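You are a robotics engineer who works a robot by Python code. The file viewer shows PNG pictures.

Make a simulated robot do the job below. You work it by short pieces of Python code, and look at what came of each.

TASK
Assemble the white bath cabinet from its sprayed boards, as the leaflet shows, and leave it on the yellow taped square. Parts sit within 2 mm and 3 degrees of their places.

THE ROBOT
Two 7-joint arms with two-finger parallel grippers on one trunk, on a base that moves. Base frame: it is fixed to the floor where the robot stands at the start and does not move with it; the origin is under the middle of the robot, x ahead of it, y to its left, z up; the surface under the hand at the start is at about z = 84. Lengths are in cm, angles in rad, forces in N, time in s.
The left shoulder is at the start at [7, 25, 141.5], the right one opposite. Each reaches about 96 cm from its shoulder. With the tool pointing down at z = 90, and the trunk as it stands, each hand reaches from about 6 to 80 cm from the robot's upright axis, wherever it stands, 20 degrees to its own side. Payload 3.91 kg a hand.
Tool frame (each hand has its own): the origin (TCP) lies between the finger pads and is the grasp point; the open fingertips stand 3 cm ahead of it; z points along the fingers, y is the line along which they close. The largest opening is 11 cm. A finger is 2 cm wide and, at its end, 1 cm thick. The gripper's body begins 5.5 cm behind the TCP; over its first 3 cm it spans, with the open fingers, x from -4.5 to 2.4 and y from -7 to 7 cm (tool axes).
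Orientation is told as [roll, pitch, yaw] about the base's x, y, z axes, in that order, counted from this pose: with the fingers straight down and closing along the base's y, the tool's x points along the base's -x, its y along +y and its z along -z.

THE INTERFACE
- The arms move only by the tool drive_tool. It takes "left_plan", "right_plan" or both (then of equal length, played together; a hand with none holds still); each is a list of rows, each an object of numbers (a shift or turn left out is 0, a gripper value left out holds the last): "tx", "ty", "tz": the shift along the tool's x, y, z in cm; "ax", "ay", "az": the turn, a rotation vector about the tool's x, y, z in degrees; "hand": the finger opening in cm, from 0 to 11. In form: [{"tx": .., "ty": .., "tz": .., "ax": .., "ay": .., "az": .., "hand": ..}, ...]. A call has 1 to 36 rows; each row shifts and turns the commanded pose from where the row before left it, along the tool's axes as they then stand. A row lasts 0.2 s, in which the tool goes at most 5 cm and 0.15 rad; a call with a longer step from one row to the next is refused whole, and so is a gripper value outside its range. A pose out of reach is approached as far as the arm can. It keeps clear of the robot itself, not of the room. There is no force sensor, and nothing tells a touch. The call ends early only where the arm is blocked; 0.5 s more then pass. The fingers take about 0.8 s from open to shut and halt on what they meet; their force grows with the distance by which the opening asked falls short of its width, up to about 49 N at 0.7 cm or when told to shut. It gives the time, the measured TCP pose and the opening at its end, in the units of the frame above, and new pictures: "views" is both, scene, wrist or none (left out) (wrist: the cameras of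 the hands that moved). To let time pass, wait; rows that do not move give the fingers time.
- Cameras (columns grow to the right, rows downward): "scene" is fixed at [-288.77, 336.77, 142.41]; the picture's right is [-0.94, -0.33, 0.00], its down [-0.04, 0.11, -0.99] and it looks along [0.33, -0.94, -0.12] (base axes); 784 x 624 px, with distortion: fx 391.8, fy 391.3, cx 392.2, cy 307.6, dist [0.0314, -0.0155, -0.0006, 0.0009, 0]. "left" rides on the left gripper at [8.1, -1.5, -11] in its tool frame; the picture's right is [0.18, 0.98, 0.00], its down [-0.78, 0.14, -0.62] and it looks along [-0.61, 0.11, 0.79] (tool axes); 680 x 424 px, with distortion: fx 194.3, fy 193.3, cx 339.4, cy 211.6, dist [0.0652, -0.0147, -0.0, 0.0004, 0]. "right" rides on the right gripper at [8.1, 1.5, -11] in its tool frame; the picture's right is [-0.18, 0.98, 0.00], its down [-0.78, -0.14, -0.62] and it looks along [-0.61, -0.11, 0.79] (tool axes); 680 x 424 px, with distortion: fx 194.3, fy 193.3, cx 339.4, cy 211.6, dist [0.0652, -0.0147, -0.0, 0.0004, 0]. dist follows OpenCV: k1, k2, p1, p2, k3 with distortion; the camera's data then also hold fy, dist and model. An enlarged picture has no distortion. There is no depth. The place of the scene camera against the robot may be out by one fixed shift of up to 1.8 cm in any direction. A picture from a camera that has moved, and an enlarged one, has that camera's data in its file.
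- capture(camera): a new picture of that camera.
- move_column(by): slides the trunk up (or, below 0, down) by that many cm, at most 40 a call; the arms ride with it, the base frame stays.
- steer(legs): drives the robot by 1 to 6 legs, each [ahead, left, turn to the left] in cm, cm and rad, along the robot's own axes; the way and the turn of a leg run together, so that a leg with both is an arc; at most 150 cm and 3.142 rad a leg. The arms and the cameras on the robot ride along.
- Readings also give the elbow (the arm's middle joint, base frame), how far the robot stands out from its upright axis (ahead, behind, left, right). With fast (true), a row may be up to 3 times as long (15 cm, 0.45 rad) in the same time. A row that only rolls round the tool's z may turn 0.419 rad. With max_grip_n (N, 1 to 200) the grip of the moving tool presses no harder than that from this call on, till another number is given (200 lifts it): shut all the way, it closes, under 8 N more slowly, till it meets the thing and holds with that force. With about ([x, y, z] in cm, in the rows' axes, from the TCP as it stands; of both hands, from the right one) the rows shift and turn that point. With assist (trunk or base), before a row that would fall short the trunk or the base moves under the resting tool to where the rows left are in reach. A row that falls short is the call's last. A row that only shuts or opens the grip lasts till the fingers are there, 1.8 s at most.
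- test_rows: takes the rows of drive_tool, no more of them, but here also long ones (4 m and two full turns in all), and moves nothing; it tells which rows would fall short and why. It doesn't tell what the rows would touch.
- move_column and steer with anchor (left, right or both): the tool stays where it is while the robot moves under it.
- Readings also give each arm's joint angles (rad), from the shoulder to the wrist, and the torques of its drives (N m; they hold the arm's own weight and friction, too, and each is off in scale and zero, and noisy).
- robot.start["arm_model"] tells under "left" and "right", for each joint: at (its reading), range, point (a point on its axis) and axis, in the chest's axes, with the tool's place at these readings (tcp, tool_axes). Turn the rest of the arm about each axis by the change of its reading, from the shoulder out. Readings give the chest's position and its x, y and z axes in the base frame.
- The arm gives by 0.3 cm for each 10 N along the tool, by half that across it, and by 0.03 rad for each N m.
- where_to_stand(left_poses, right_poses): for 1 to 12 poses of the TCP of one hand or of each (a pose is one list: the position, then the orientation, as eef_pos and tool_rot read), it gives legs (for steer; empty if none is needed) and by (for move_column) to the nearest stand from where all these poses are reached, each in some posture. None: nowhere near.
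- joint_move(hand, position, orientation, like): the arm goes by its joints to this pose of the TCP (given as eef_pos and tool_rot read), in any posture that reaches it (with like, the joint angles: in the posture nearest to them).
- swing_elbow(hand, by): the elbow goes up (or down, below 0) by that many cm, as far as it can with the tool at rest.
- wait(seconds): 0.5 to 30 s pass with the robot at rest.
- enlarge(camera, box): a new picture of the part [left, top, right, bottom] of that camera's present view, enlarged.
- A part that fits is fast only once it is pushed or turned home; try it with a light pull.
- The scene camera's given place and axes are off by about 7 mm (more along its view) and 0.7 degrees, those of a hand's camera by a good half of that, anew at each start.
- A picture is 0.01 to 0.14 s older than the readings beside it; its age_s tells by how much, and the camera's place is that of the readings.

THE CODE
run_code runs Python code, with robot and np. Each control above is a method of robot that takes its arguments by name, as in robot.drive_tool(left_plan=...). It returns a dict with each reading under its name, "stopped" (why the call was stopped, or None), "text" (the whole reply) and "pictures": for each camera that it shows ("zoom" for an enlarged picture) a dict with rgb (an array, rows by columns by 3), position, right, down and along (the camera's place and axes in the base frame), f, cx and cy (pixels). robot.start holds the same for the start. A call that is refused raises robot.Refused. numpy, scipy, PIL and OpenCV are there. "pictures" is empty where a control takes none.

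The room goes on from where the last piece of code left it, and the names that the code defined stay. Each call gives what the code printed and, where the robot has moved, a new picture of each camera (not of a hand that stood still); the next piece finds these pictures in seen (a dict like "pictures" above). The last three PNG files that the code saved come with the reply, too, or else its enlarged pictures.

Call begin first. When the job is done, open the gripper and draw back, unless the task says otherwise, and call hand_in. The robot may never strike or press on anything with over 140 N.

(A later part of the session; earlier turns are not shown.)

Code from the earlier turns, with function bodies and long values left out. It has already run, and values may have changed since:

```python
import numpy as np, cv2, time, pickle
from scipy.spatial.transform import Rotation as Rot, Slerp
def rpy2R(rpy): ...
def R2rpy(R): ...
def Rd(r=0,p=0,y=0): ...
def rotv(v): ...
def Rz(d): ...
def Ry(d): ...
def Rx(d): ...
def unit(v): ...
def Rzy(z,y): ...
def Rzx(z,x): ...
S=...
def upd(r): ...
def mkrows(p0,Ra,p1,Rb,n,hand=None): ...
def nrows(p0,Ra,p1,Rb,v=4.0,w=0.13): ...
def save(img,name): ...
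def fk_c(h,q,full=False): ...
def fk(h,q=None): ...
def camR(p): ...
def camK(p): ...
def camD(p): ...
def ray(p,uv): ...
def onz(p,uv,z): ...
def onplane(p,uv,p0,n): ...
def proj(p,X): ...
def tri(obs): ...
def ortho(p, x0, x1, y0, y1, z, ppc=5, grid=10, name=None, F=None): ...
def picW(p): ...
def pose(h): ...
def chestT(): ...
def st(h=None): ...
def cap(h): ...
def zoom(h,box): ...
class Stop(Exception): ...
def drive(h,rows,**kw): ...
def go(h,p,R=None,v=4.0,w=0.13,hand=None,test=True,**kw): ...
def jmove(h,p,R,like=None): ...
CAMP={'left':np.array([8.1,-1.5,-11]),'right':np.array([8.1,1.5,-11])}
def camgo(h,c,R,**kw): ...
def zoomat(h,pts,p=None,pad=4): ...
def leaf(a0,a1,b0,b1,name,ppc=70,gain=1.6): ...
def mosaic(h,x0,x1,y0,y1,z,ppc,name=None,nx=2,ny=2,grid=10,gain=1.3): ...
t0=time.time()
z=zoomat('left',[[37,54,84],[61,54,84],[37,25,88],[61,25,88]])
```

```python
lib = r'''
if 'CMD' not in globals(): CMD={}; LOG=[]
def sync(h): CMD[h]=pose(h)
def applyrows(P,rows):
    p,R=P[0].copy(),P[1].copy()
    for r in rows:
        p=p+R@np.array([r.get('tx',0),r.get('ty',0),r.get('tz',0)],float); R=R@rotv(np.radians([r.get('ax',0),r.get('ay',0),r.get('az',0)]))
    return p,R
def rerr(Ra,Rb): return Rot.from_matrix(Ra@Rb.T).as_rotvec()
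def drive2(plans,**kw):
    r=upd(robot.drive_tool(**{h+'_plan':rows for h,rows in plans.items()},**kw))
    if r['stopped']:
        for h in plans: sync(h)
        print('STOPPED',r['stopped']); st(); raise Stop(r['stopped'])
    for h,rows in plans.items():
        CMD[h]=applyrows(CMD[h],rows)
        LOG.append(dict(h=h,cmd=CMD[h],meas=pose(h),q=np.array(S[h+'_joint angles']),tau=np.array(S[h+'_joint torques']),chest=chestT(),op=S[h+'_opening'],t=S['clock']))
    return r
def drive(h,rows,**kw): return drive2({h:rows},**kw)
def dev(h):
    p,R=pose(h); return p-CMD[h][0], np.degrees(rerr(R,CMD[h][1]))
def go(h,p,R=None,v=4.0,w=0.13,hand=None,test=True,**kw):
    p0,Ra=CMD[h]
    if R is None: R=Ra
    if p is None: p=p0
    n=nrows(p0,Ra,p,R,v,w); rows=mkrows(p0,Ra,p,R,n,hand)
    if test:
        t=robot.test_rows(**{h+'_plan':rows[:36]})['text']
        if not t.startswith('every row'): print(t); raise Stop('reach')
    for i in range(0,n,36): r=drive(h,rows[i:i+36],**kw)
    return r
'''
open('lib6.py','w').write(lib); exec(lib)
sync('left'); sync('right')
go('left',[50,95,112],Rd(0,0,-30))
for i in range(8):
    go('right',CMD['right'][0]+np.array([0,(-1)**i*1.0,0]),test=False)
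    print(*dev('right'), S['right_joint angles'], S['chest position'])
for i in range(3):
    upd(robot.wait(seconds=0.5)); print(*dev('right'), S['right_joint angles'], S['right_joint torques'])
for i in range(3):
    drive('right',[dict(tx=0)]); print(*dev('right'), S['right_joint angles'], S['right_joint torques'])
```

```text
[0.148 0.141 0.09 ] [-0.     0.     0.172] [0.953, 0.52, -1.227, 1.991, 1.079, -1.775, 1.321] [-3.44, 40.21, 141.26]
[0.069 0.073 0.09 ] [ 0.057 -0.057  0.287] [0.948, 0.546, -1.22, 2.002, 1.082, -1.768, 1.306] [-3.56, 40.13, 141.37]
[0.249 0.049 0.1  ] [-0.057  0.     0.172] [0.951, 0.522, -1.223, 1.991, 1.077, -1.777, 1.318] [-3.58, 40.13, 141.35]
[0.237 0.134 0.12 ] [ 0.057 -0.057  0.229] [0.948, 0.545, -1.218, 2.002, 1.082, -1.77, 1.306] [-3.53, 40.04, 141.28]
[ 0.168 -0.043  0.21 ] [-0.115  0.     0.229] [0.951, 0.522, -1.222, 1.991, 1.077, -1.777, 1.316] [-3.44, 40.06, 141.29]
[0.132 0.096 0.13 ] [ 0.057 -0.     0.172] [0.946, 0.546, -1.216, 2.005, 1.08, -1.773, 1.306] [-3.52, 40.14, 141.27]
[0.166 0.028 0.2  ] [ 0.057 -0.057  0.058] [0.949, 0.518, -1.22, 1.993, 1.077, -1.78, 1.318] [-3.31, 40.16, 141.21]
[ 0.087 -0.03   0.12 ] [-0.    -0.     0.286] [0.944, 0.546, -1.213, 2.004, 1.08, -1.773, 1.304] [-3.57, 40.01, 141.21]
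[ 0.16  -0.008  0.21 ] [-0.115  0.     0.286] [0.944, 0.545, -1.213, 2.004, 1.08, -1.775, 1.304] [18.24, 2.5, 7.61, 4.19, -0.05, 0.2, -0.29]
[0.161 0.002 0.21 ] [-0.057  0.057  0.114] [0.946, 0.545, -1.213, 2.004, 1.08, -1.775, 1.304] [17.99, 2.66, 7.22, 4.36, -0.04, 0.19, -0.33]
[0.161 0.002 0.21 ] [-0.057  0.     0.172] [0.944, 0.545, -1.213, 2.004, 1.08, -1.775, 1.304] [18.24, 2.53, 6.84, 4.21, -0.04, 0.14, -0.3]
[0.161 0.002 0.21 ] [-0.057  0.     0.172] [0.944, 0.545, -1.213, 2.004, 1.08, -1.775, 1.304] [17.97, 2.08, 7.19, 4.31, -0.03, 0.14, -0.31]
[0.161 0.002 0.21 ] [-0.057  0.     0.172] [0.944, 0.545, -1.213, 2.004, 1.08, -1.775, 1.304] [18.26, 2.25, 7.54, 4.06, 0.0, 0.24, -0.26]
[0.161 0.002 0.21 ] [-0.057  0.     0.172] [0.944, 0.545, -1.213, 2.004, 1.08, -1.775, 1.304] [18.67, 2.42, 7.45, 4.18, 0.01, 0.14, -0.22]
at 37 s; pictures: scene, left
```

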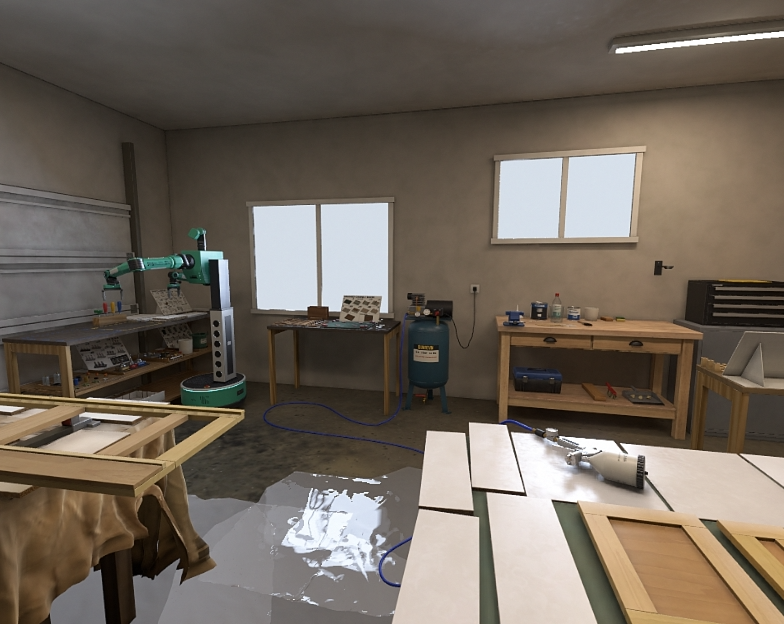

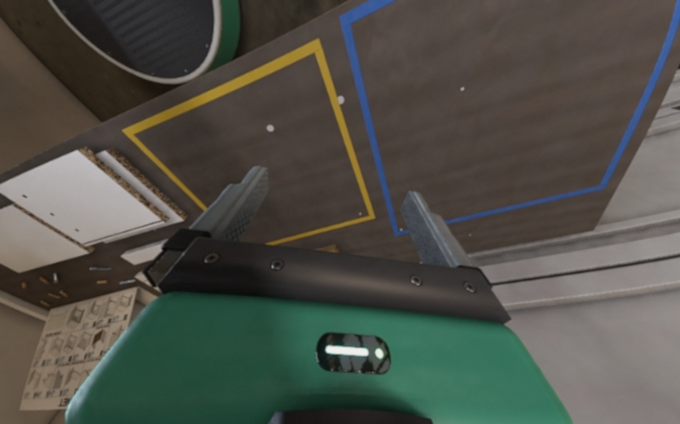

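```python
LM={'H1':[52.1,29.1,87.4],'H2':[47.3,29.2,87.4],'H3':[42.5,29.3,87.4],'Y1':[40.5,56.6,84],'Y2':[74.5,57.1,84],'S1':[48,83.5,84],'T1':[77.9,51.3,85.7]}
def visible(p,X):
    u,v=proj(p,X)
    if not(12<u<668 and 10<v<410): return False
    if v<150: return True
    if 285<u<398 and v<225: return True
    return u<130 or u>580
VIEWS=[]
def calview(h):
    p=cap(h); V=dict(h=h,p=p,z={},cmd=CMD[h],meas=pose(h),q=np.array(S[h+'_joint angles']),chest=chestT())
    hs=[k for k in('H1','H2','H3') if visible(p,LM[k])]
    if hs:
        z=zoomat(h,[LM[k] for k in hs],p,pad=14)
        for k in hs: V['z'][k]=z
    for k in('Y1','Y2','S1','T1'):
        if visible(p,LM[k]): V['z'][k]=zoomat(h,[LM[k]],p,pad=30)
    VIEWS.append(V); return V
def lookpose(h,T,rpy,d,up=22):
    R=Rd(*rpy); c=np.array([-0.61,0.11 if h=='left' else -0.11,0.79]); dn=np.array([-0.78,0.14 if h=='left' else -0.14,-0.62])
    dr=R@unit(c*np.cos(np.radians(up))-dn*np.sin(np.radians(up)))
    return np.array(T)-dr*d-R@CAMP[h],R
t0=time.time()
for rpy,d in [((0,0,0),30),((0,0,0),21),((0,-25,10),28),((0,18,20),26),((22,0,30),28),((-22,0,35),28),((0,0,60),30),((0,-25,75),27),((0,10,95),25),((0,0,40),38)]:
    P,R=lookpose('right',[47,33,87.4],rpy,d)
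    if P[2]<95: print('low',P); continue
    try: go('right',P,R)
    except Stop as e: print('skip',rpy,e); continue
    V=calview('right'); print(rpy,P,list(V['z']),*dev('right'),round(time.time()-t0))
```

```text
(0, 0, 0) [ 46.931  32.981 105.228] ['H1', 'H2', 'H3', 'Y1'] [0.155 0.044 0.092] [-0.    -0.115 -0.115] 4
(0, 0, 0) [49.381 32.536 96.58 ] ['H1', 'H2', 'H3'] [ 0.373 -0.305 -0.13 ] [ 0.     0.172 -0.057] 6
(0, -25, 10) [ 40.824  31.791 102.017] ['H1', 'H2', 'H3', 'Y1'] [0.176 0.006 0.103] [-0.023  0.132  0.084] 9
(0, 18, 20) [ 52.046  34.606 100.385] ['H1', 'H2', 'H3', 'Y1'] [ 0.247 -0.104  0.225] [0.007 0.298 0.19 ] 13
(22, 0, 30) [ 50.446  27.982 102.104] ['H1', 'H2', 'H3', 'Y1'] [0.1   0.104 0.246] [-0.34   0.134  0.024] 16
(-22, 0, 35) [ 44.034  38.064 102.192] ['H1', 'H2', 'H3', 'S1'] [ 0.125 -0.102  0.208] [-0.152 -0.386 -0.05 ] 20
(0, 0, 60) [ 46.982  32.93  105.228] ['H1', 'H2', 'H3'] [ 0.318 -0.151  0.132] [-0.078 -0.021 -0.069] 23
(0, -25, 75) [ 45.702  27.51  101.261] ['H1', 'H2', 'H3', 'Y2'] [ 0.157 -0.023  0.059] [ 0.092 -0.025  0.172] 27
(0, 10, 95) [ 46.957  36.544 100.001] ['H1', 'H2', 'H3'] [ 0.259 -0.123 -0.141] [-0.117 -0.293 -0.068] 31
(0, 0, 40) [ 45.037  31.843 112.916] ['H1', 'H2', 'H3'] [ 0.169 -0.056  0.154] [-0.213 -0.103 -0.409] 34
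at 52 s; pictures: scene, right, 137_zoom.png, 141_zoom.png, 145_zoom.png
```

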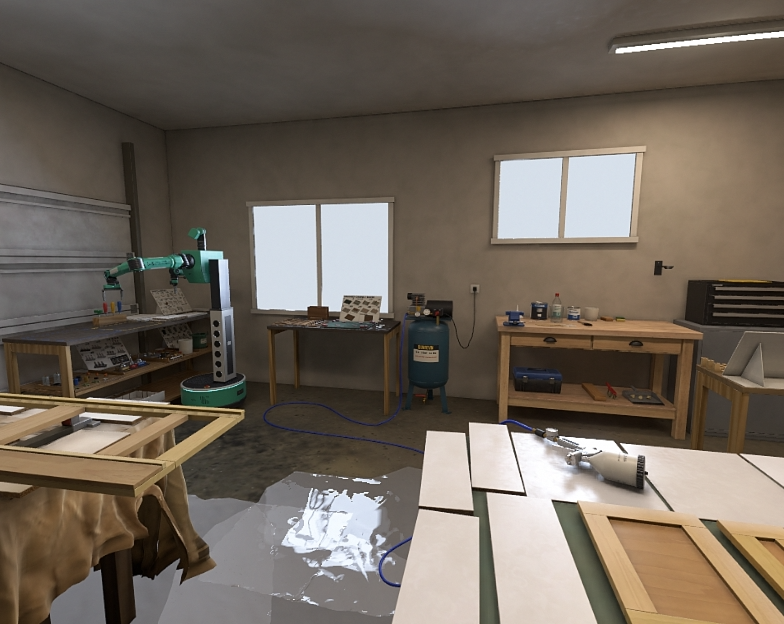

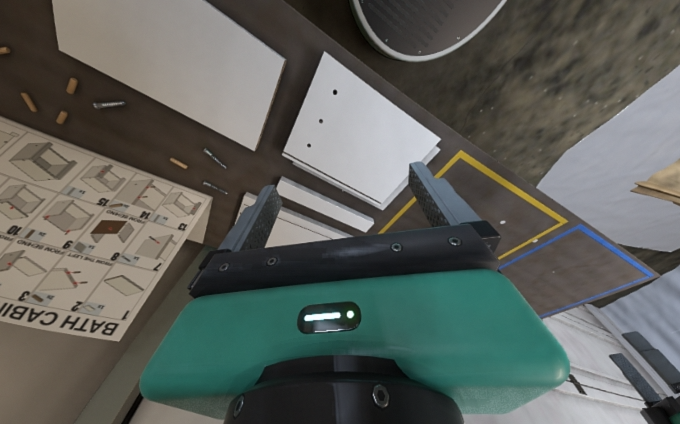

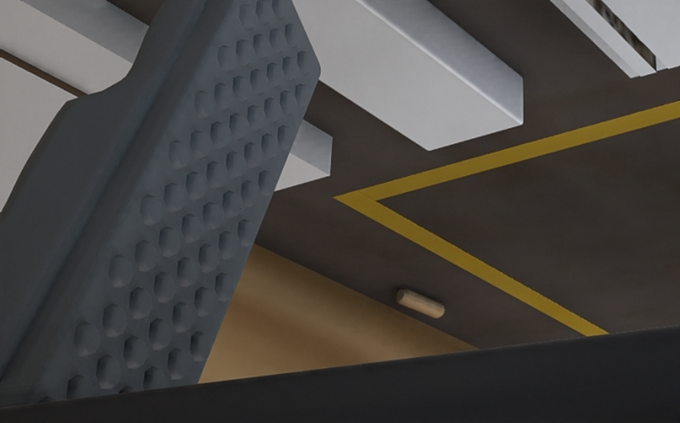

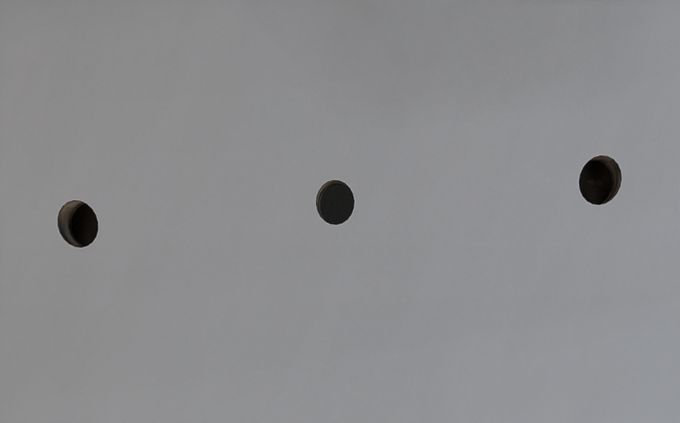

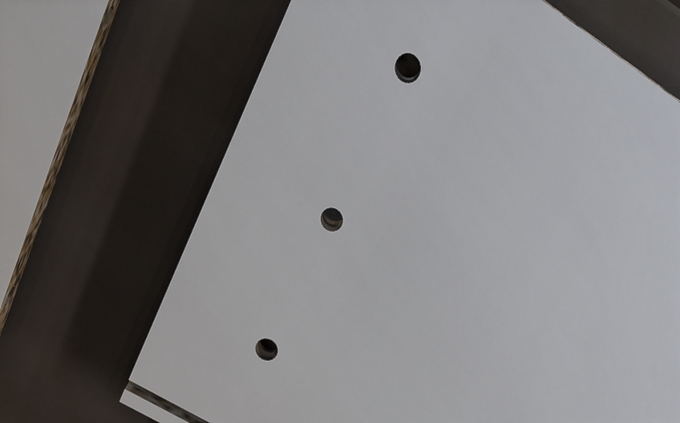

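```python
t0=time.time()
def series(h,T,lst):
    for rpy,d in lst:
        P,R=lookpose(h,T,rpy,d)
        if P[2]<95: print('low',P); continue
        try: go(h,P,R)
        except Stop as e:
            print('skip',rpy,e)
            if 'reach' not in str(e): raise
            continue
        V=calview(h); print(rpy,P,list(V['z']),*dev(h),round(time.time()-t0))
series('right',[47,33,87.4],[((0,-45,40),30),((0,-30,-5),24),((0,0,-30),26),((15,-15,-50),26),((0,0,-70),24),((-20,0,-30),26),((0,10,0),34)])
go('right',[50,-2,116],Rd(0,0,0))
series('left',[47,33,87.4],[((0,0,-30),32),((0,0,-30),21),((0,-25,-60),27),((0,-20,-95),27),((0,15,-80),26),((22,0,-40),27),((-22,0,-40),27),((0,15,-20),28),((0,-40,-30),30),((0,0,0),25),((0,-15,25),26),((0,0,45),25),((0,0,-45),38)])
save(np.zeros((8,8,3)),'a.png')
```

```text
(0, -45, 40) [37.318 24.85  99.957] ['H1', 'H2', 'H3', 'Y1', 'Y2', 'T1'] [ 0.267 -0.166  0.033] [-0.077 -0.035 -0.089] 7
(0, -30, -5) [42.314 33.093 98.629] ['H1', 'H2', 'H3'] [0.233 0.1   0.161] [-0.046  0.038  0.101] 10
(0, 0, -30) [ 47.775  32.302 101.384] ['H1', 'H2', 'H3', 'Y2'] [0.094 0.08  0.146] [0.057 0.099 0.206] 15
(15, -15, -50) [ 42.462  32.451 100.657] ['H1', 'H2', 'H3', 'Y2', 'T1'] [ 0.044 -0.15   0.383] [-0.232  0.08  -0.248] 20
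(0, 0, -70) [47.239 31.422 99.463] ['H1', 'H2', 'H3'] [ 0.251 -0.174  0.097] [-0.279  0.264  0.156] 24
(-20, 0, -30) [ 50.173  36.456 100.615] ['H1', 'H2', 'H3', 'T1'] [ 0.215 -0.11   0.055] [-0.231 -0.065  0.149] 27
(0, 10, 0) [ 49.622  33.178 108.944] ['H1', 'H2', 'H3', 'Y1'] [ 0.239 -0.083  0.206] [ 0.113 -0.145  0.209] 30
(0, 0, -30) [ 46.429  33.238 107.15 ] ['H1', 'H2', 'H3'] [ 0.106  0.069 -0.12 ] [-0.013  0.206 -0.023] 37
(0, 0, -30) [49.294 32.211 96.58 ] ['H1', 'H2', 'H3'] [ 0.379  0.019 -0.01 ] [ 0.065  0.227 -0.023] 40
(0, -25, -60) [ 44.326  37.967 101.261] ['H1', 'H2', 'H3', 'Y2', 'T1'] [0.058 0.02  0.239] [-0.135  0.042 -0.094] 45
(0, -20, -95) [ 47.551  37.378 101.7  ] ['H1', 'H2', 'H3'] [0.179 0.032 0.04 ] [-0.021  0.38   0.153] 48
(0, 15, -80) [ 48.013  28.503 100.644] ['H1', 'H2', 'H3', 'T1'] [ 0.181 -0.031  0.066] [ 0.142  0.25  -0.04 ] 52
(22, 0, -40) [ 44.074  28.35  101.32 ] ['H1', 'H2', 'H3'] [ 0.231  0.077 -0.02 ] [-0.225  0.264  0.065] 56
(-22, 0, -40) [ 51.271  36.927 101.194] ['H1', 'H2', 'H3', 'Y2'] [ 0.236 -0.023  0.046] [-0.117  0.398 -0.049] 60
(0, 15, -20) [ 51.34   31.546 102.641] ['H1', 'H2', 'H3', 'Y1'] [ 0.233 -0.053  0.139] [-0.145  0.248  0.063] 63
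(0, -40, -30) [ 37.039  38.773 101.013] ['H1', 'H2', 'H3'] [-0.051  0.116 -0.073] [-0.12   0.144  0.002] 67
(0, 0, 0) [ 48.292  33.266 100.424] ['H1', 'H2', 'H3', 'Y1', 'S1'] [ 0.018 -0.007 -0.024] [0.114 0.229 0.172] 72
(0, -15, 25) [ 44.521  32.083 101.172] ['H1', 'H2', 'H3'] [-0.031  0.046  0.118] [0.007 0.117 0.11 ] 75
(0, 0, 45) [ 47.725  34.102 100.424] ['H1', 'H2', 'H3'] [0.133 0.244 0.076] [0.122 0.041 0.092] 78
(0, 0, -45) [ 45.145  34.324 112.916] ['H1', 'H2', 'H3'] [ 0.19   0.044 -0.006] [-0.     0.324  0.023] 82
at 92 s; pictures: scene, right, left, a.png
```

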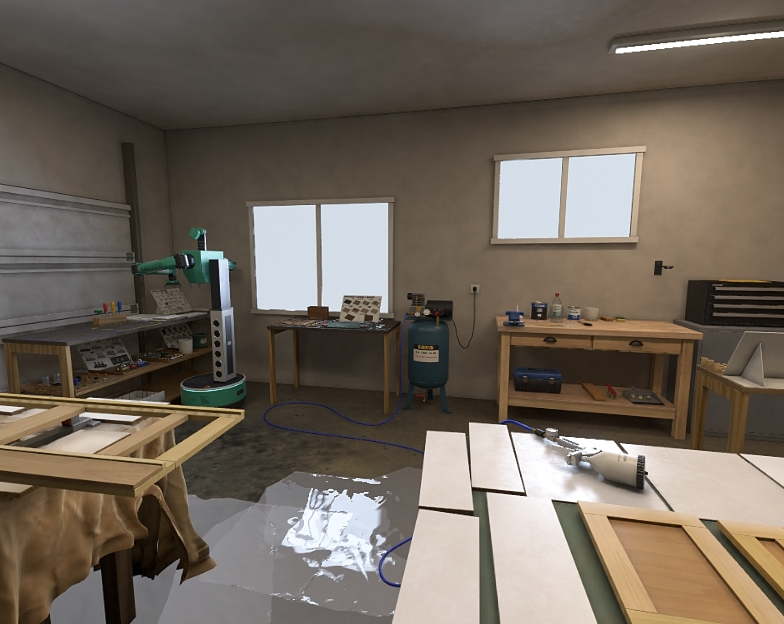

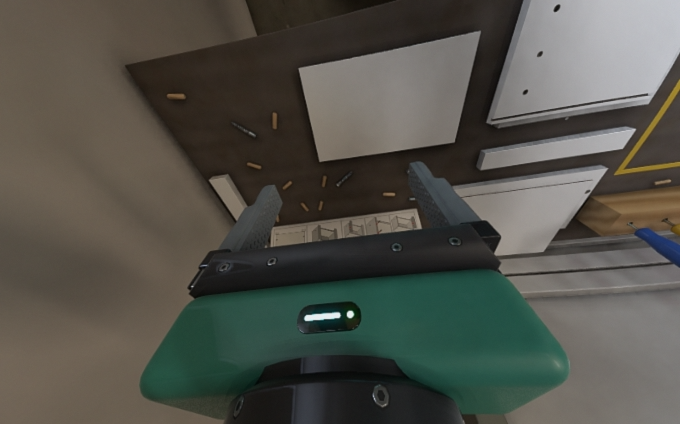

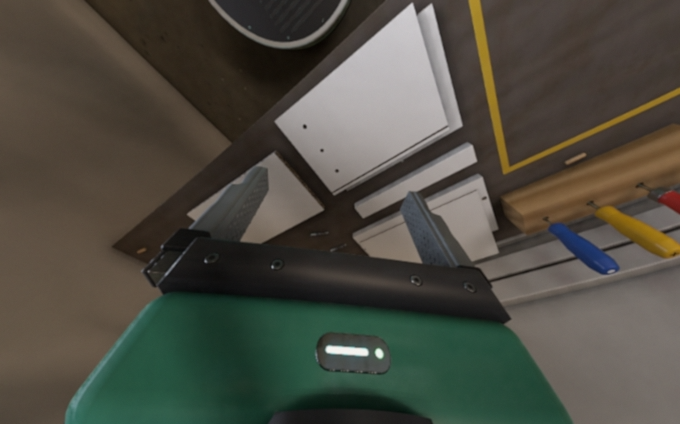

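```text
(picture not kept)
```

```python
from scipy.optimize import least_squares
from scipy import ndimage as ndi
def patch(p,c,r,ppc=50,Rf=np.eye(3)): return ortho(p,-r,r,-r,r,0,ppc,0,None,(np.array(c,float),Rf))
def px2w(c,r,ppc,row,col,Rf=np.eye(3)): return np.array(c,float)+Rf@np.array([r-(row+.5)/ppc,r-(col+.5)/ppc,0])
def fitcirc(pts):
    A=np.c_[2*pts,np.ones(len(pts))]; s=np.linalg.lstsq(A,(pts**2).sum(1),rcond=None)[0]; c=s[:2]; r=np.sqrt(s[2]+c@c)
    res=least_squares(lambda x:np.linalg.norm(pts-x[:2],axis=1)-x[2],[*c,r],loss='cauchy',f_scale=.6)
    return res.x[:2],res.x[2],np.median(abs(res.fun))
def findhole(p,c,r=1.3,Rf=np.eye(3),bright=False,th=.72,ppc=50):
    im=patch(p,c,r,ppc,Rf); g=cv2.GaussianBlur(im.astype(np.float32).mean(2) if bright else im[...,2].astype(np.float32),(0,0),1)
    bg=np.median(g)
    m=(g>(bg+g.max())/2) if bright else g<bg*th
    lab,n=ndi.label(ndi.binary_fill_holes(m)); best=None
    for i in range(1,n+1):
        mm=lab==i; a=mm.sum()/ppc**2
        if a<.12 or a>1.6 or mm[0].any() or mm[-1].any() or mm[:,0].any() or mm[:,-1].any(): continue
        d=np.linalg.norm(np.array(ndi.center_of_mass(mm))-r*ppc)
        if best is None or d<best[0]: best=(d,mm)
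    if best is None: return None,im
    cs,_=cv2.findContours(best[1].astype(np.uint8),cv2.RETR_EXTERNAL,cv2.CHAIN_APPROX_NONE)
    pts=cv2.convexHull(cs[0]); mk=np.zeros(g.shape,np.uint8); cv2.fillPoly(mk,[pts],1)
    cs,_=cv2.findContours(mk,cv2.RETR_EXTERNAL,cv2.CHAIN_APPROX_NONE)
    cc,rr,e=fitcirc(cs[0][:,0,:].astype(float))
    im=im.copy(); cv2.circle(im,(int(cc[0]*16),int(cc[1]*16)),int(rr*16),(255,0,0),1,cv2.LINE_AA,4)
    return (px2w(c,r,ppc,cc[1],cc[0],Rf),(rr+.5)/ppc,e),im
def findY(p,c,r=3,ppc=22):
    im=patch(p,c,r,ppc); f=im.astype(np.float32); y=cv2.GaussianBlur(f[...,0]+f[...,1]-2*f[...,2],(0,0),1)
    m=y>(np.percentile(y,92)+np.percentile(y,30))/2; n=m.shape[0]
    if m.sum()<500 or (im.sum(2)==0).mean()>.02: return None,im
    # centre line of each leg
    up=m[:10].sum()>m[-10:].sum()
    rows=slice(0,20) if up else slice(n-20,n)
    a=m[rows].sum(1); b=m[:,:20].sum(0)
    if a.min()<.7*ppc or b.min()<.7*ppc or a.max()>1.6*ppc or b.max()>1.6*ppc: return None,im
    col=(m[rows]*np.arange(n)).sum()/a.sum(); row=(m[:,:20]*np.arange(n)[:,None]).sum()/b.sum()
    im=im.copy(); cv2.drawMarker(im,(int(col),int(row)),(255,0,0),0,9,1)
    return (px2w(c,r,ppc,row,col),0,0),im
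OBS=[];tiles=[]
for i,V in enumerate(VIEWS):
    for k,z in V['z'].items():
        res,im=findY(z,LM[k]) if k[0]=='Y' else findhole(z,LM[k],bright=k[0]=='S',r=1.3 if k[0]=='H' else 1.8)
        if k[0]!='H' or i%3==0: tiles.append(cv2.resize(im,(100,100)))
        if res is None: continue
        d=camR(z)@unit(res[0]-z['position']); OBS.append((i,k,d,res[0],res[1]))
def sheet(tiles,n):
    tiles=list(tiles)
    while len(tiles)%n: tiles.append(tiles[0]*0)
    return np.vstack([np.hstack(tiles[i:i+n]) for i in range(0,len(tiles),n)])
save(sheet(tiles,12),'a.png')
for k in LM:
    for h in('left','right'):
        a=np.array([np.r_[o[3],o[4]] for o in OBS if o[1]==k and VIEWS[o[0]]['h']==h])
        if len(a): print(k,h,len(a),a.mean(0),a.std(0))
# nominal mounts
NOM={}
for h in('left','right'):
    Ms=[(V['meas'][1].T@(V['p']['position']-V['meas'][0]),V['meas'][1].T@camR(V['p']).T) for V in VIEWS if V['h']==h]
    NOM[h]=(np.mean([m[0] for m in Ms],0),Rot.from_matrix([m[1] for m in Ms]).mean().as_matrix())
    print(NOM[h],np.std([m[0] for m in Ms],0),np.std([m[1] for m in Ms],0).max())
```

```text
H1 left 13 [52.695 28.542 87.4    0.406] [0.151 0.199 0.    0.003]
H1 right 17 [52.123 29.075 87.4    0.388] [0.174 0.159 0.    0.003]
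H2 left 13 [47.621 28.643 87.4    0.374] [0.14  0.194 0.    0.003]
H2 right 17 [47.299 29.183 87.4    0.359] [0.153 0.155 0.    0.002]
H3 left 13 [42.561 28.747 87.4    0.405] [0.139 0.19  0.    0.002]
H3 right 17 [42.471 29.292 87.4    0.389] [0.14  0.15  0.    0.003]
Y1 left 1 [39.886 57.85  84.     0.   ] [0. 0. 0. 0.]
Y1 right 4 [39.824 57.297 84.     0.   ] [0.105 0.12  0.    0.   ]
Y2 left 2 [75.15  57.532 84.     0.   ] [0.034 0.045 0.    0.   ]
Y2 right 3 [73.721 56.714 84.     0.   ] [0.449 0.312 0.    0.   ]
S1 left 1 [47.63  83.607 84.     0.605] [0. 0. 0. 0.]
T1 left 2 [78.167 51.453 85.7    0.555] [0.24  0.263 0.    0.003]
T1 right 2 [77.227 51.383 85.7    0.538] [0.09  0.025 0.    0.001]
(array([  8.125,  -1.508, -11.1  ]), array([[ 0.178, -0.775, -0.606],
       [ 0.984,  0.14 ,  0.109],
       [ 0.   , -0.616,  0.788]])) [0.096 0.094 0.09 ] 0.0013171432077401812
(array([  8.08 ,   1.51 , -10.921]), array([[-0.178, -0.775, -0.606],
       [ 0.984, -0.141, -0.109],
       [-0.   , -0.616,  0.788]])) [0.126 0.075 0.105] 0.0016844854375979523
at 92 s; pictures: a.png
```

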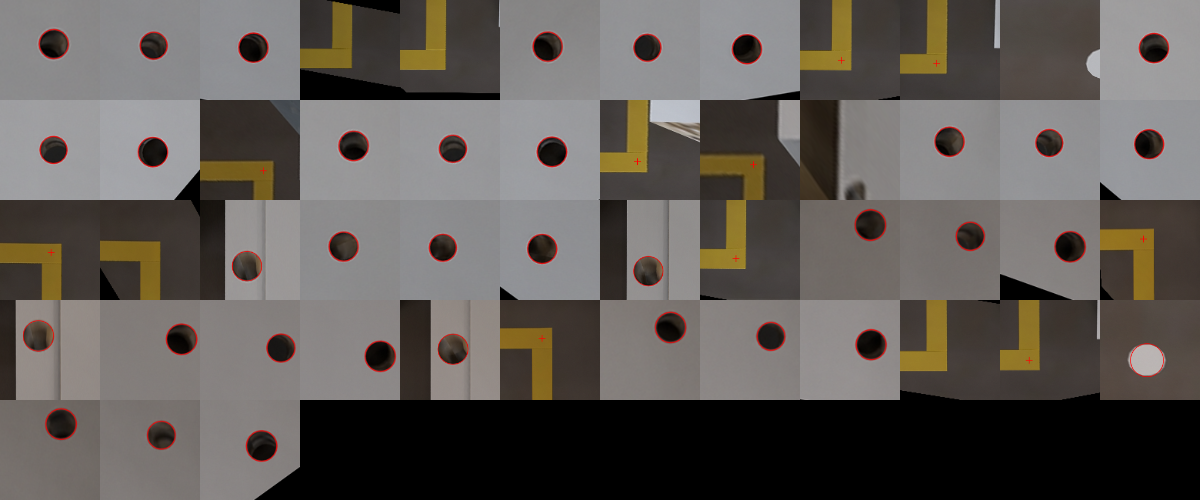

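```python
def toolpose_est(V,wc=.35):
    h=V['h']; p,R=V['meas']; Rc=camR(V['p']).T@NOM[h][1].T; Rc=Rot.from_matrix(Rc).as_matrix()
    R2=rotv(rerr(Rc,R)*wc)@R; pc=V['p']['position']-R2@CAMP[h]
    return p*(1-wc)+pc*wc,R2
def calib(h,usef=True,verbose=True,wc=.35):
    ob=[o for o in OBS if VIEWS[o[0]]['h']==h and o[1] in('H1','H2','H3','Y1','Y2','T1')]
    ks=sorted({o[1] for o in ob}); vs=sorted({o[0] for o in ob}); TP={i:toolpose_est(VIEWS[i],wc) for i in vs}
    def f(x):
        t=CAMP[h]+x[:3]; Rm=NOM[h][1]@rotv(x[3:6]); fs=1+x[6]
        X={k:np.array(LM[k])+x[7+3*j:10+3*j] for j,k in enumerate(ks)}; n0=7+3*len(ks)
        E={i:x[n0+6*j:n0+6*j+6] for j,i in enumerate(vs)}; r=[]
        for i,k,d,_,_ in ob:
            p,R=TP[i]; p=p+E[i][:3]; R=rotv(E[i][3:])@R
            c=(R@Rm).T@(X[k]-p-R@t); c=unit([c[0]*fs,c[1]*fs,c[2]])
            r+=list((c-d)/(.0005 if k[0]=='H' else .001))
        for i in vs: r+=list(E[i][:3]/.06)+list(E[i][3:]/.0012)
        r+=list(x[:3]/.5)+list(x[3:6]/.01)+[x[6]/(.03 if usef else 1e-5)]+list(x[7:n0]/3)
        return np.array(r)
    s=least_squares(f,np.zeros(7+3*len(ks)+6*len(vs)),x_scale='jac'); x=s.x; sd=np.sqrt(np.diag(np.linalg.inv(s.jac.T@s.jac))); n0=7+3*len(ks)
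    if verbose:
        print(h,'cost',round(2*s.cost),'nobs',2*len(ob),'t',x[:3],sd[:3],'r',np.degrees(x[3:6]),np.degrees(sd[3:6]),'f',x[6].round(4),sd[6].round(4))
        for j,k in enumerate(ks): print('  ',k,np.array(LM[k])+x[7+3*j:10+3*j],sd[7+3*j:10+3*j])
        E=x[n0:].reshape(-1,6); print('  view err',E[:,:3].std(0),np.degrees(E[:,3:].std(0)),'res',s.fun[:3*len(ob)].std())
    return x
for h in('left','right'):
    for u in(False,True): calib(h,u)
```

```text
left cost 17 nobs 88 t [0.156 0.047 0.322] [0.086 0.073 0.18 ] r [0.262 0.027 0.006] [0.135 0.167 0.182] f -0.0 0.0
   H1 [52.432 28.761 87.206] [0.05  0.048 0.066]
   H2 [47.421 28.854 87.204] [0.035 0.043 0.065]
   H3 [42.416 28.95  87.201] [0.046 0.045 0.065]
   T1 [77.989 51.758 85.495] [0.3   0.191 0.149]
   Y1 [39.646 57.058 84.448] [0.118 2.061 2.184]
   Y2 [74.627 57.438 83.929] [0.344 0.233 0.239]
  view err [0.033 0.041 0.022] [0.011 0.012 0.012] res 0.1604570268008494
left cost 17 nobs 88 t [0.148 0.048 0.32 ] [0.091 0.073 0.181] r [ 0.245  0.038 -0.005] [0.149 0.172 0.187] f -0.0018 0.0069
   H1 [52.443 28.757 87.203] [0.066 0.05  0.067]
   H2 [47.423 28.85  87.202] [0.036 0.045 0.065]
   H3 [42.412 28.946 87.202] [0.049 0.048 0.065]
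   T1 [78.048 51.804 85.481] [0.379 0.261 0.158]
   Y1 [39.626 57.077 84.467] [0.14  2.064 2.184]
   Y2 [74.666 57.485 83.919] [0.377 0.297 0.243]
  view err [0.034 0.041 0.021] [0.011 0.012 0.012] res 0.16089371063323146
right cost 25 nobs 120 t [ 0.235 -0.035 -0.652] [0.071 0.058 0.162] r [-0.197 -0.174 -0.228] [0.114 0.145 0.117] f 0.0 0.0
   H1 [52.455 28.761 87.226] [0.039 0.038 0.052]
   H2 [47.442 28.867 87.229] [0.026 0.033 0.051]
   H3 [42.434 28.975 87.233] [0.038 0.034 0.051]
   T1 [77.771 51.612 85.732] [0.463 0.175 0.303]
   Y1 [39.731 57.375 84.036] [0.086 0.15  0.094]
   Y2 [74.676 57.372 83.998] [0.241 0.214 0.154]
  view err [0.03  0.039 0.024] [0.013 0.014 0.016] res 0.17884251858669084
right cost 25 nobs 120 t [ 0.24  -0.033 -0.658] [0.076 0.059 0.165] r [-0.189 -0.176 -0.228] [0.123 0.145 0.117] f 0.0008 0.0044
   H1 [52.453 28.763 87.226] [0.041 0.039 0.052]
   H2 [47.442 28.869 87.229] [0.026 0.034 0.051]
   H3 [42.435 28.976 87.233] [0.039 0.034 0.051]
   T1 [77.764 51.603 85.728] [0.464 0.181 0.303]
   Y1 [39.736 57.362 84.037] [0.09  0.165 0.095]
   Y2 [74.654 57.353 84.003] [0.27  0.24  0.155]
  view err [0.03  0.039 0.024] [0.013 0.014 0.016] res 0.17872853953393958
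at 92 s; pictures: none, as the robot has not moved
```

```python
def calib2(extra=None):
    ob=[o for o in OBS if o[1] in('H1','H2','H3','Y1','Y2','T1')]
    ks=sorted({o[1] for o in ob}); vs=sorted({o[0] for o in ob}); TP={i:toolpose_est(VIEWS[i]) for i in vs}; n0=12+3*len(ks)
    def mount(x): return {h:(CAMP[h]+x[6*j:6*j+3],NOM[h][1]@rotv(x[6*j+3:6*j+6])) for j,h in enumerate(('left','right'))}
    ne=0 if extra is None else extra[0]
    def f(x):
        M=mount(x); X={k:np.array(LM[k])+x[12+3*j:15+3*j] for j,k in enumerate(ks)}
        E={i:x[n0+6*j:n0+6*j+6] for j,i in enumerate(vs)}; r=[]
        for i,k,d,_,_ in ob:
            p,R=TP[i]; p=p+E[i][:3]; R=rotv(E[i][3:])@R; t,Rm=M[VIEWS[i]['h']]
            r+=list((unit((R@Rm).T@(X[k]-p-R@t))-d)/(.0002 if k[0]=='H' else .0006))
        for i in vs: r+=list(E[i][:3]/.045)+list(E[i][3:]/.0008)
        for j in(0,6): r+=list(x[j:j+3]/.5)+list(x[j+3:j+6]/.01)
        r+=list(x[12:n0]/3)+[(np.linalg.norm(X['H1']-X['H3'])-10)/.005,(X['Y1'][2]-X['Y2'][2])/.01,(X['H2'][2]-X['Y1'][2]-3.19)/.02,(X['H1'][2]-X['H3'][2])/.005]
        if ne: r+=list(extra[1](M,x[-ne:]))
        return np.array(r)
    s=least_squares(f,np.zeros(n0+6*len(vs)+ne),x_scale='jac'); x=s.x; sd=np.sqrt(np.diag(np.linalg.inv(s.jac.T@s.jac)))
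    print('cost',round(2*s.cost))
    for j in(0,6): print('t',x[j:j+3],sd[j:j+3],'r',np.degrees(x[j+3:j+6]),np.degrees(sd[j+3:j+6]))
    for j,k in enumerate(ks): print('  ',k,np.array(LM[k])+x[12+3*j:15+3*j],sd[12+3*j:15+3*j])
    if ne: print(x[-ne:],sd[-ne:])
    return mount(x)
MNT=calib2()
lib = r'''
def setcam(p,T=None):
    h=p['h']
    if T is None: T=p['T']
    p['T']=T; t,Rm=MNT[h]; p['position']=T[0]+T[1]@t; C=T[1]@Rm; p['right'],p['down'],p['along']=C[:,0],C[:,1],C[:,2]; return p
def fixcam(p,h,wc=.3):
    p=picW(p); p['h']=h
    if h=='scene': return p
    P,R=pose(h); Rc=Rot.from_matrix(camR(p).T@NOM[h][1].T).as_matrix()
    R2=rotv(rerr(Rc,R)*wc)@R; pc=p['position']-R2@CAMP[h]
    p['op']=S[h+'_opening']; p['cmd']=CMD[h]
    return setcam(p,(P*(1-wc)+pc*wc,R2))
def cap(h): return fixcam(robot.capture(camera=h)['pictures'][h],h)
def zoom(h,box): return fixcam(robot.enlarge(camera=h,box=[int(round(b)) for b in box])['pictures']['zoom'],h)
def intool(p): return setcam(dict(p),(np.zeros(3),np.eye(3)))
FULL={h:{k:robot.start['pictures'][h][k] for k in('f','fy','cx','cy','dist')} for h in('left','right')}
def vcam(h,T=None):
    p=dict(FULL[h]); p['h']=h; return setcam(p,pose(h) if T is None else T)
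def zoomat(h,pts,p=None,pad=4,minw=100):
    if p is None: p=vcam(h)
    uv=proj(p,pts).reshape(-1,2); a=uv.min(0)-pad; b=uv.max(0)+pad
    c=(a+b)/2; w=max(b[0]-a[0],(b[1]-a[1])*680/424,minw); hh=w*424/680
    w=min(w,680); hh=min(hh,424)
    c[0]=np.clip(c[0],w/2,680-w/2); c[1]=np.clip(c[1],hh/2,424-hh/2)
    return zoom(h,[c[0]-w/2,c[1]-hh/2,c[0]+w/2,c[1]+hh/2])
def t2w(h,pts):
    p,R=pose(h); return np.array(pts,float)@R.T+p
'''
open('lib7.py','w').write(lib); exec(lib)
FING=[]
for op in(11,7):
    drive2({'left':[dict(hand=op)],'right':[dict(hand=op)]}); upd(robot.wait(seconds=.5))
    for h in('left','right'):
        for sg in(1,-1):
            o=S[h+'_opening']
            z=zoomat(h,t2w(h,[[x,sg*o/2,zz] for x in(-1.3,1.3) for zz in(-1.5,3.4)])); FING.append((h,sg,o,z))
def padimg(h,sg,o,z,grid=1):
    F=(np.array([0,sg*o/2,0]),np.array([[0,0,1],[1,0,0],[0,1,0]]).T*1.)
    im=ortho(intool(z),-1.5,3.5,-1.5,1.5,0,90,0,None,F); im=np.clip(im*2.,0,255).astype(np.uint8)
    if grid:
        cv2.rectangle(im,(45,45),(225,449),(255,0,0),1)
    return im
save(sheet([padimg(*f) for f in FING],4),'a.png'); print([f[:3] for f in FING])
```

```text
cost 107
t [0.118 0.107 0.346] [0.03  0.032 0.037] r [ 0.318 -0.068  0.018] [0.06  0.064 0.056]
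t [ 0.254 -0.073 -0.579] [0.025 0.028 0.035] r [-0.232 -0.08  -0.26 ] [0.042 0.062 0.051]
   H1 [52.434 28.772 87.216] [0.014 0.015 0.029]
   H2 [47.432 28.87  87.217] [0.014 0.014 0.029]
   H3 [42.435 28.971 87.217] [0.014 0.015 0.028]
   T1 [77.861 51.664 85.581] [0.099 0.053 0.072]
   Y1 [39.7   57.351 84.027] [0.035 0.035 0.033]
   Y2 [74.529 57.331 84.027] [0.048 0.049 0.034]
[('left', 1, 11.01), ('left', -1, 11.01), ('right', 1, 11.0), ('right', -1, 11.0), ('left', 1, 6.97), ('left', -1, 6.97), ('right', 1, 6.99), ('right', -1, 6.99)]
at 95 s; pictures: scene, right, left, a.png
```

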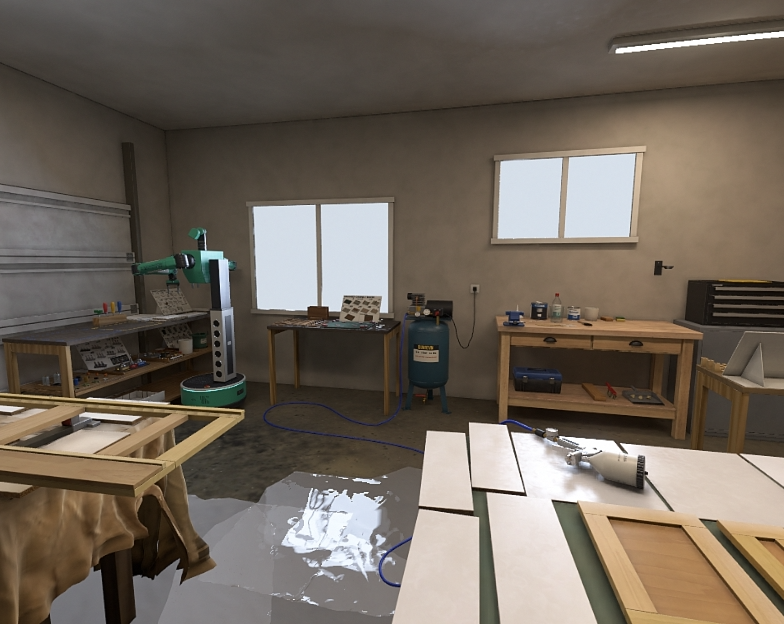

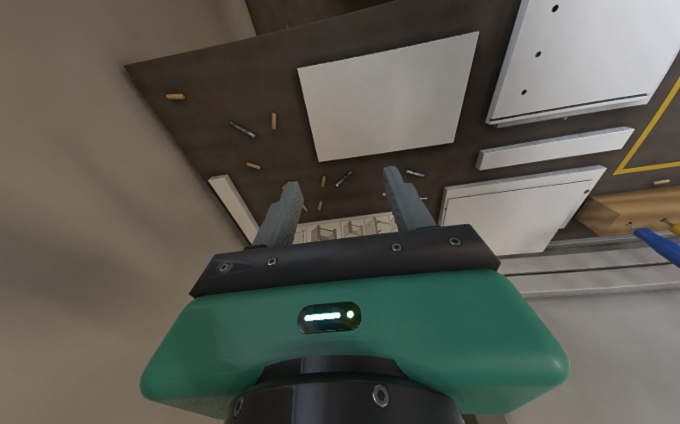

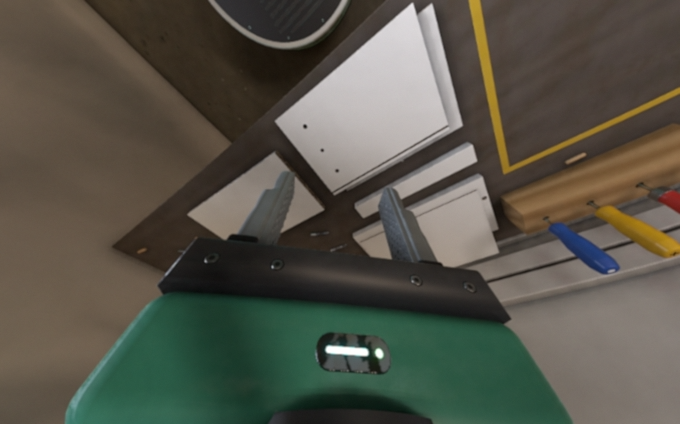

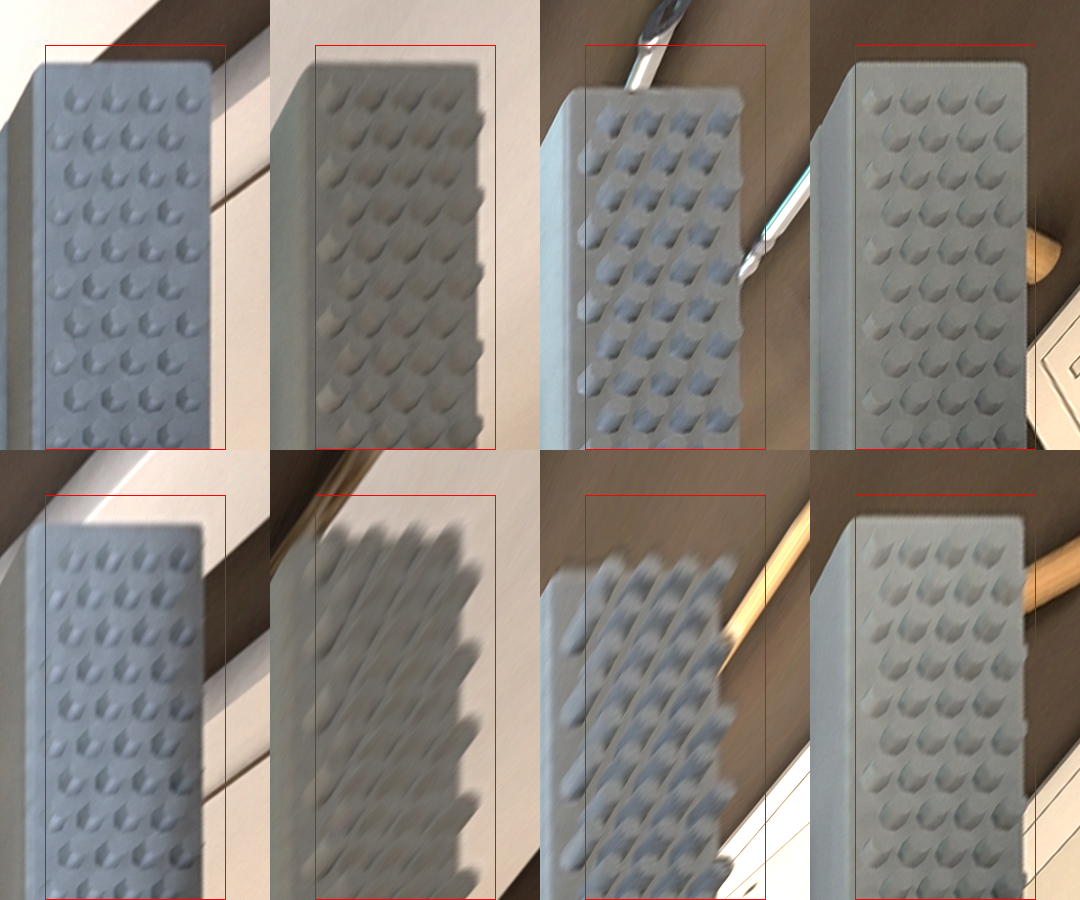

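```python
drive2({'left':[dict(hand=11)],'right':[dict(hand=11)]})
P,R=lookpose('left',[50,20,85],(0,-20,-90),24,15); print(P); go('left',P,R)
ZT=84.02
zl=zoomat('left',[[40,20,84],[61,20,86]])
Fe=lambda y:(np.array([0,y,0]),np.array([[0,0,1],[1,0,0],[0,1,0]]).T*1.)
ortho(zl,83,87,40,62,0,50,1,'a.png',Fe(20.2))
camgo('right',[41,4,116],Rd(0,0,0))
zsD=mosaic('right',39,62,-12,24,ZT+1.6,32,'m.png',1,2,1,gain=1.1)
save(zl['rgb'][::-1,::-1],'b.png')
```

```text
[49.826 24.879 95.014]
at 98 s; pictures: scene, right, left, a.png, m.png, b.png
```

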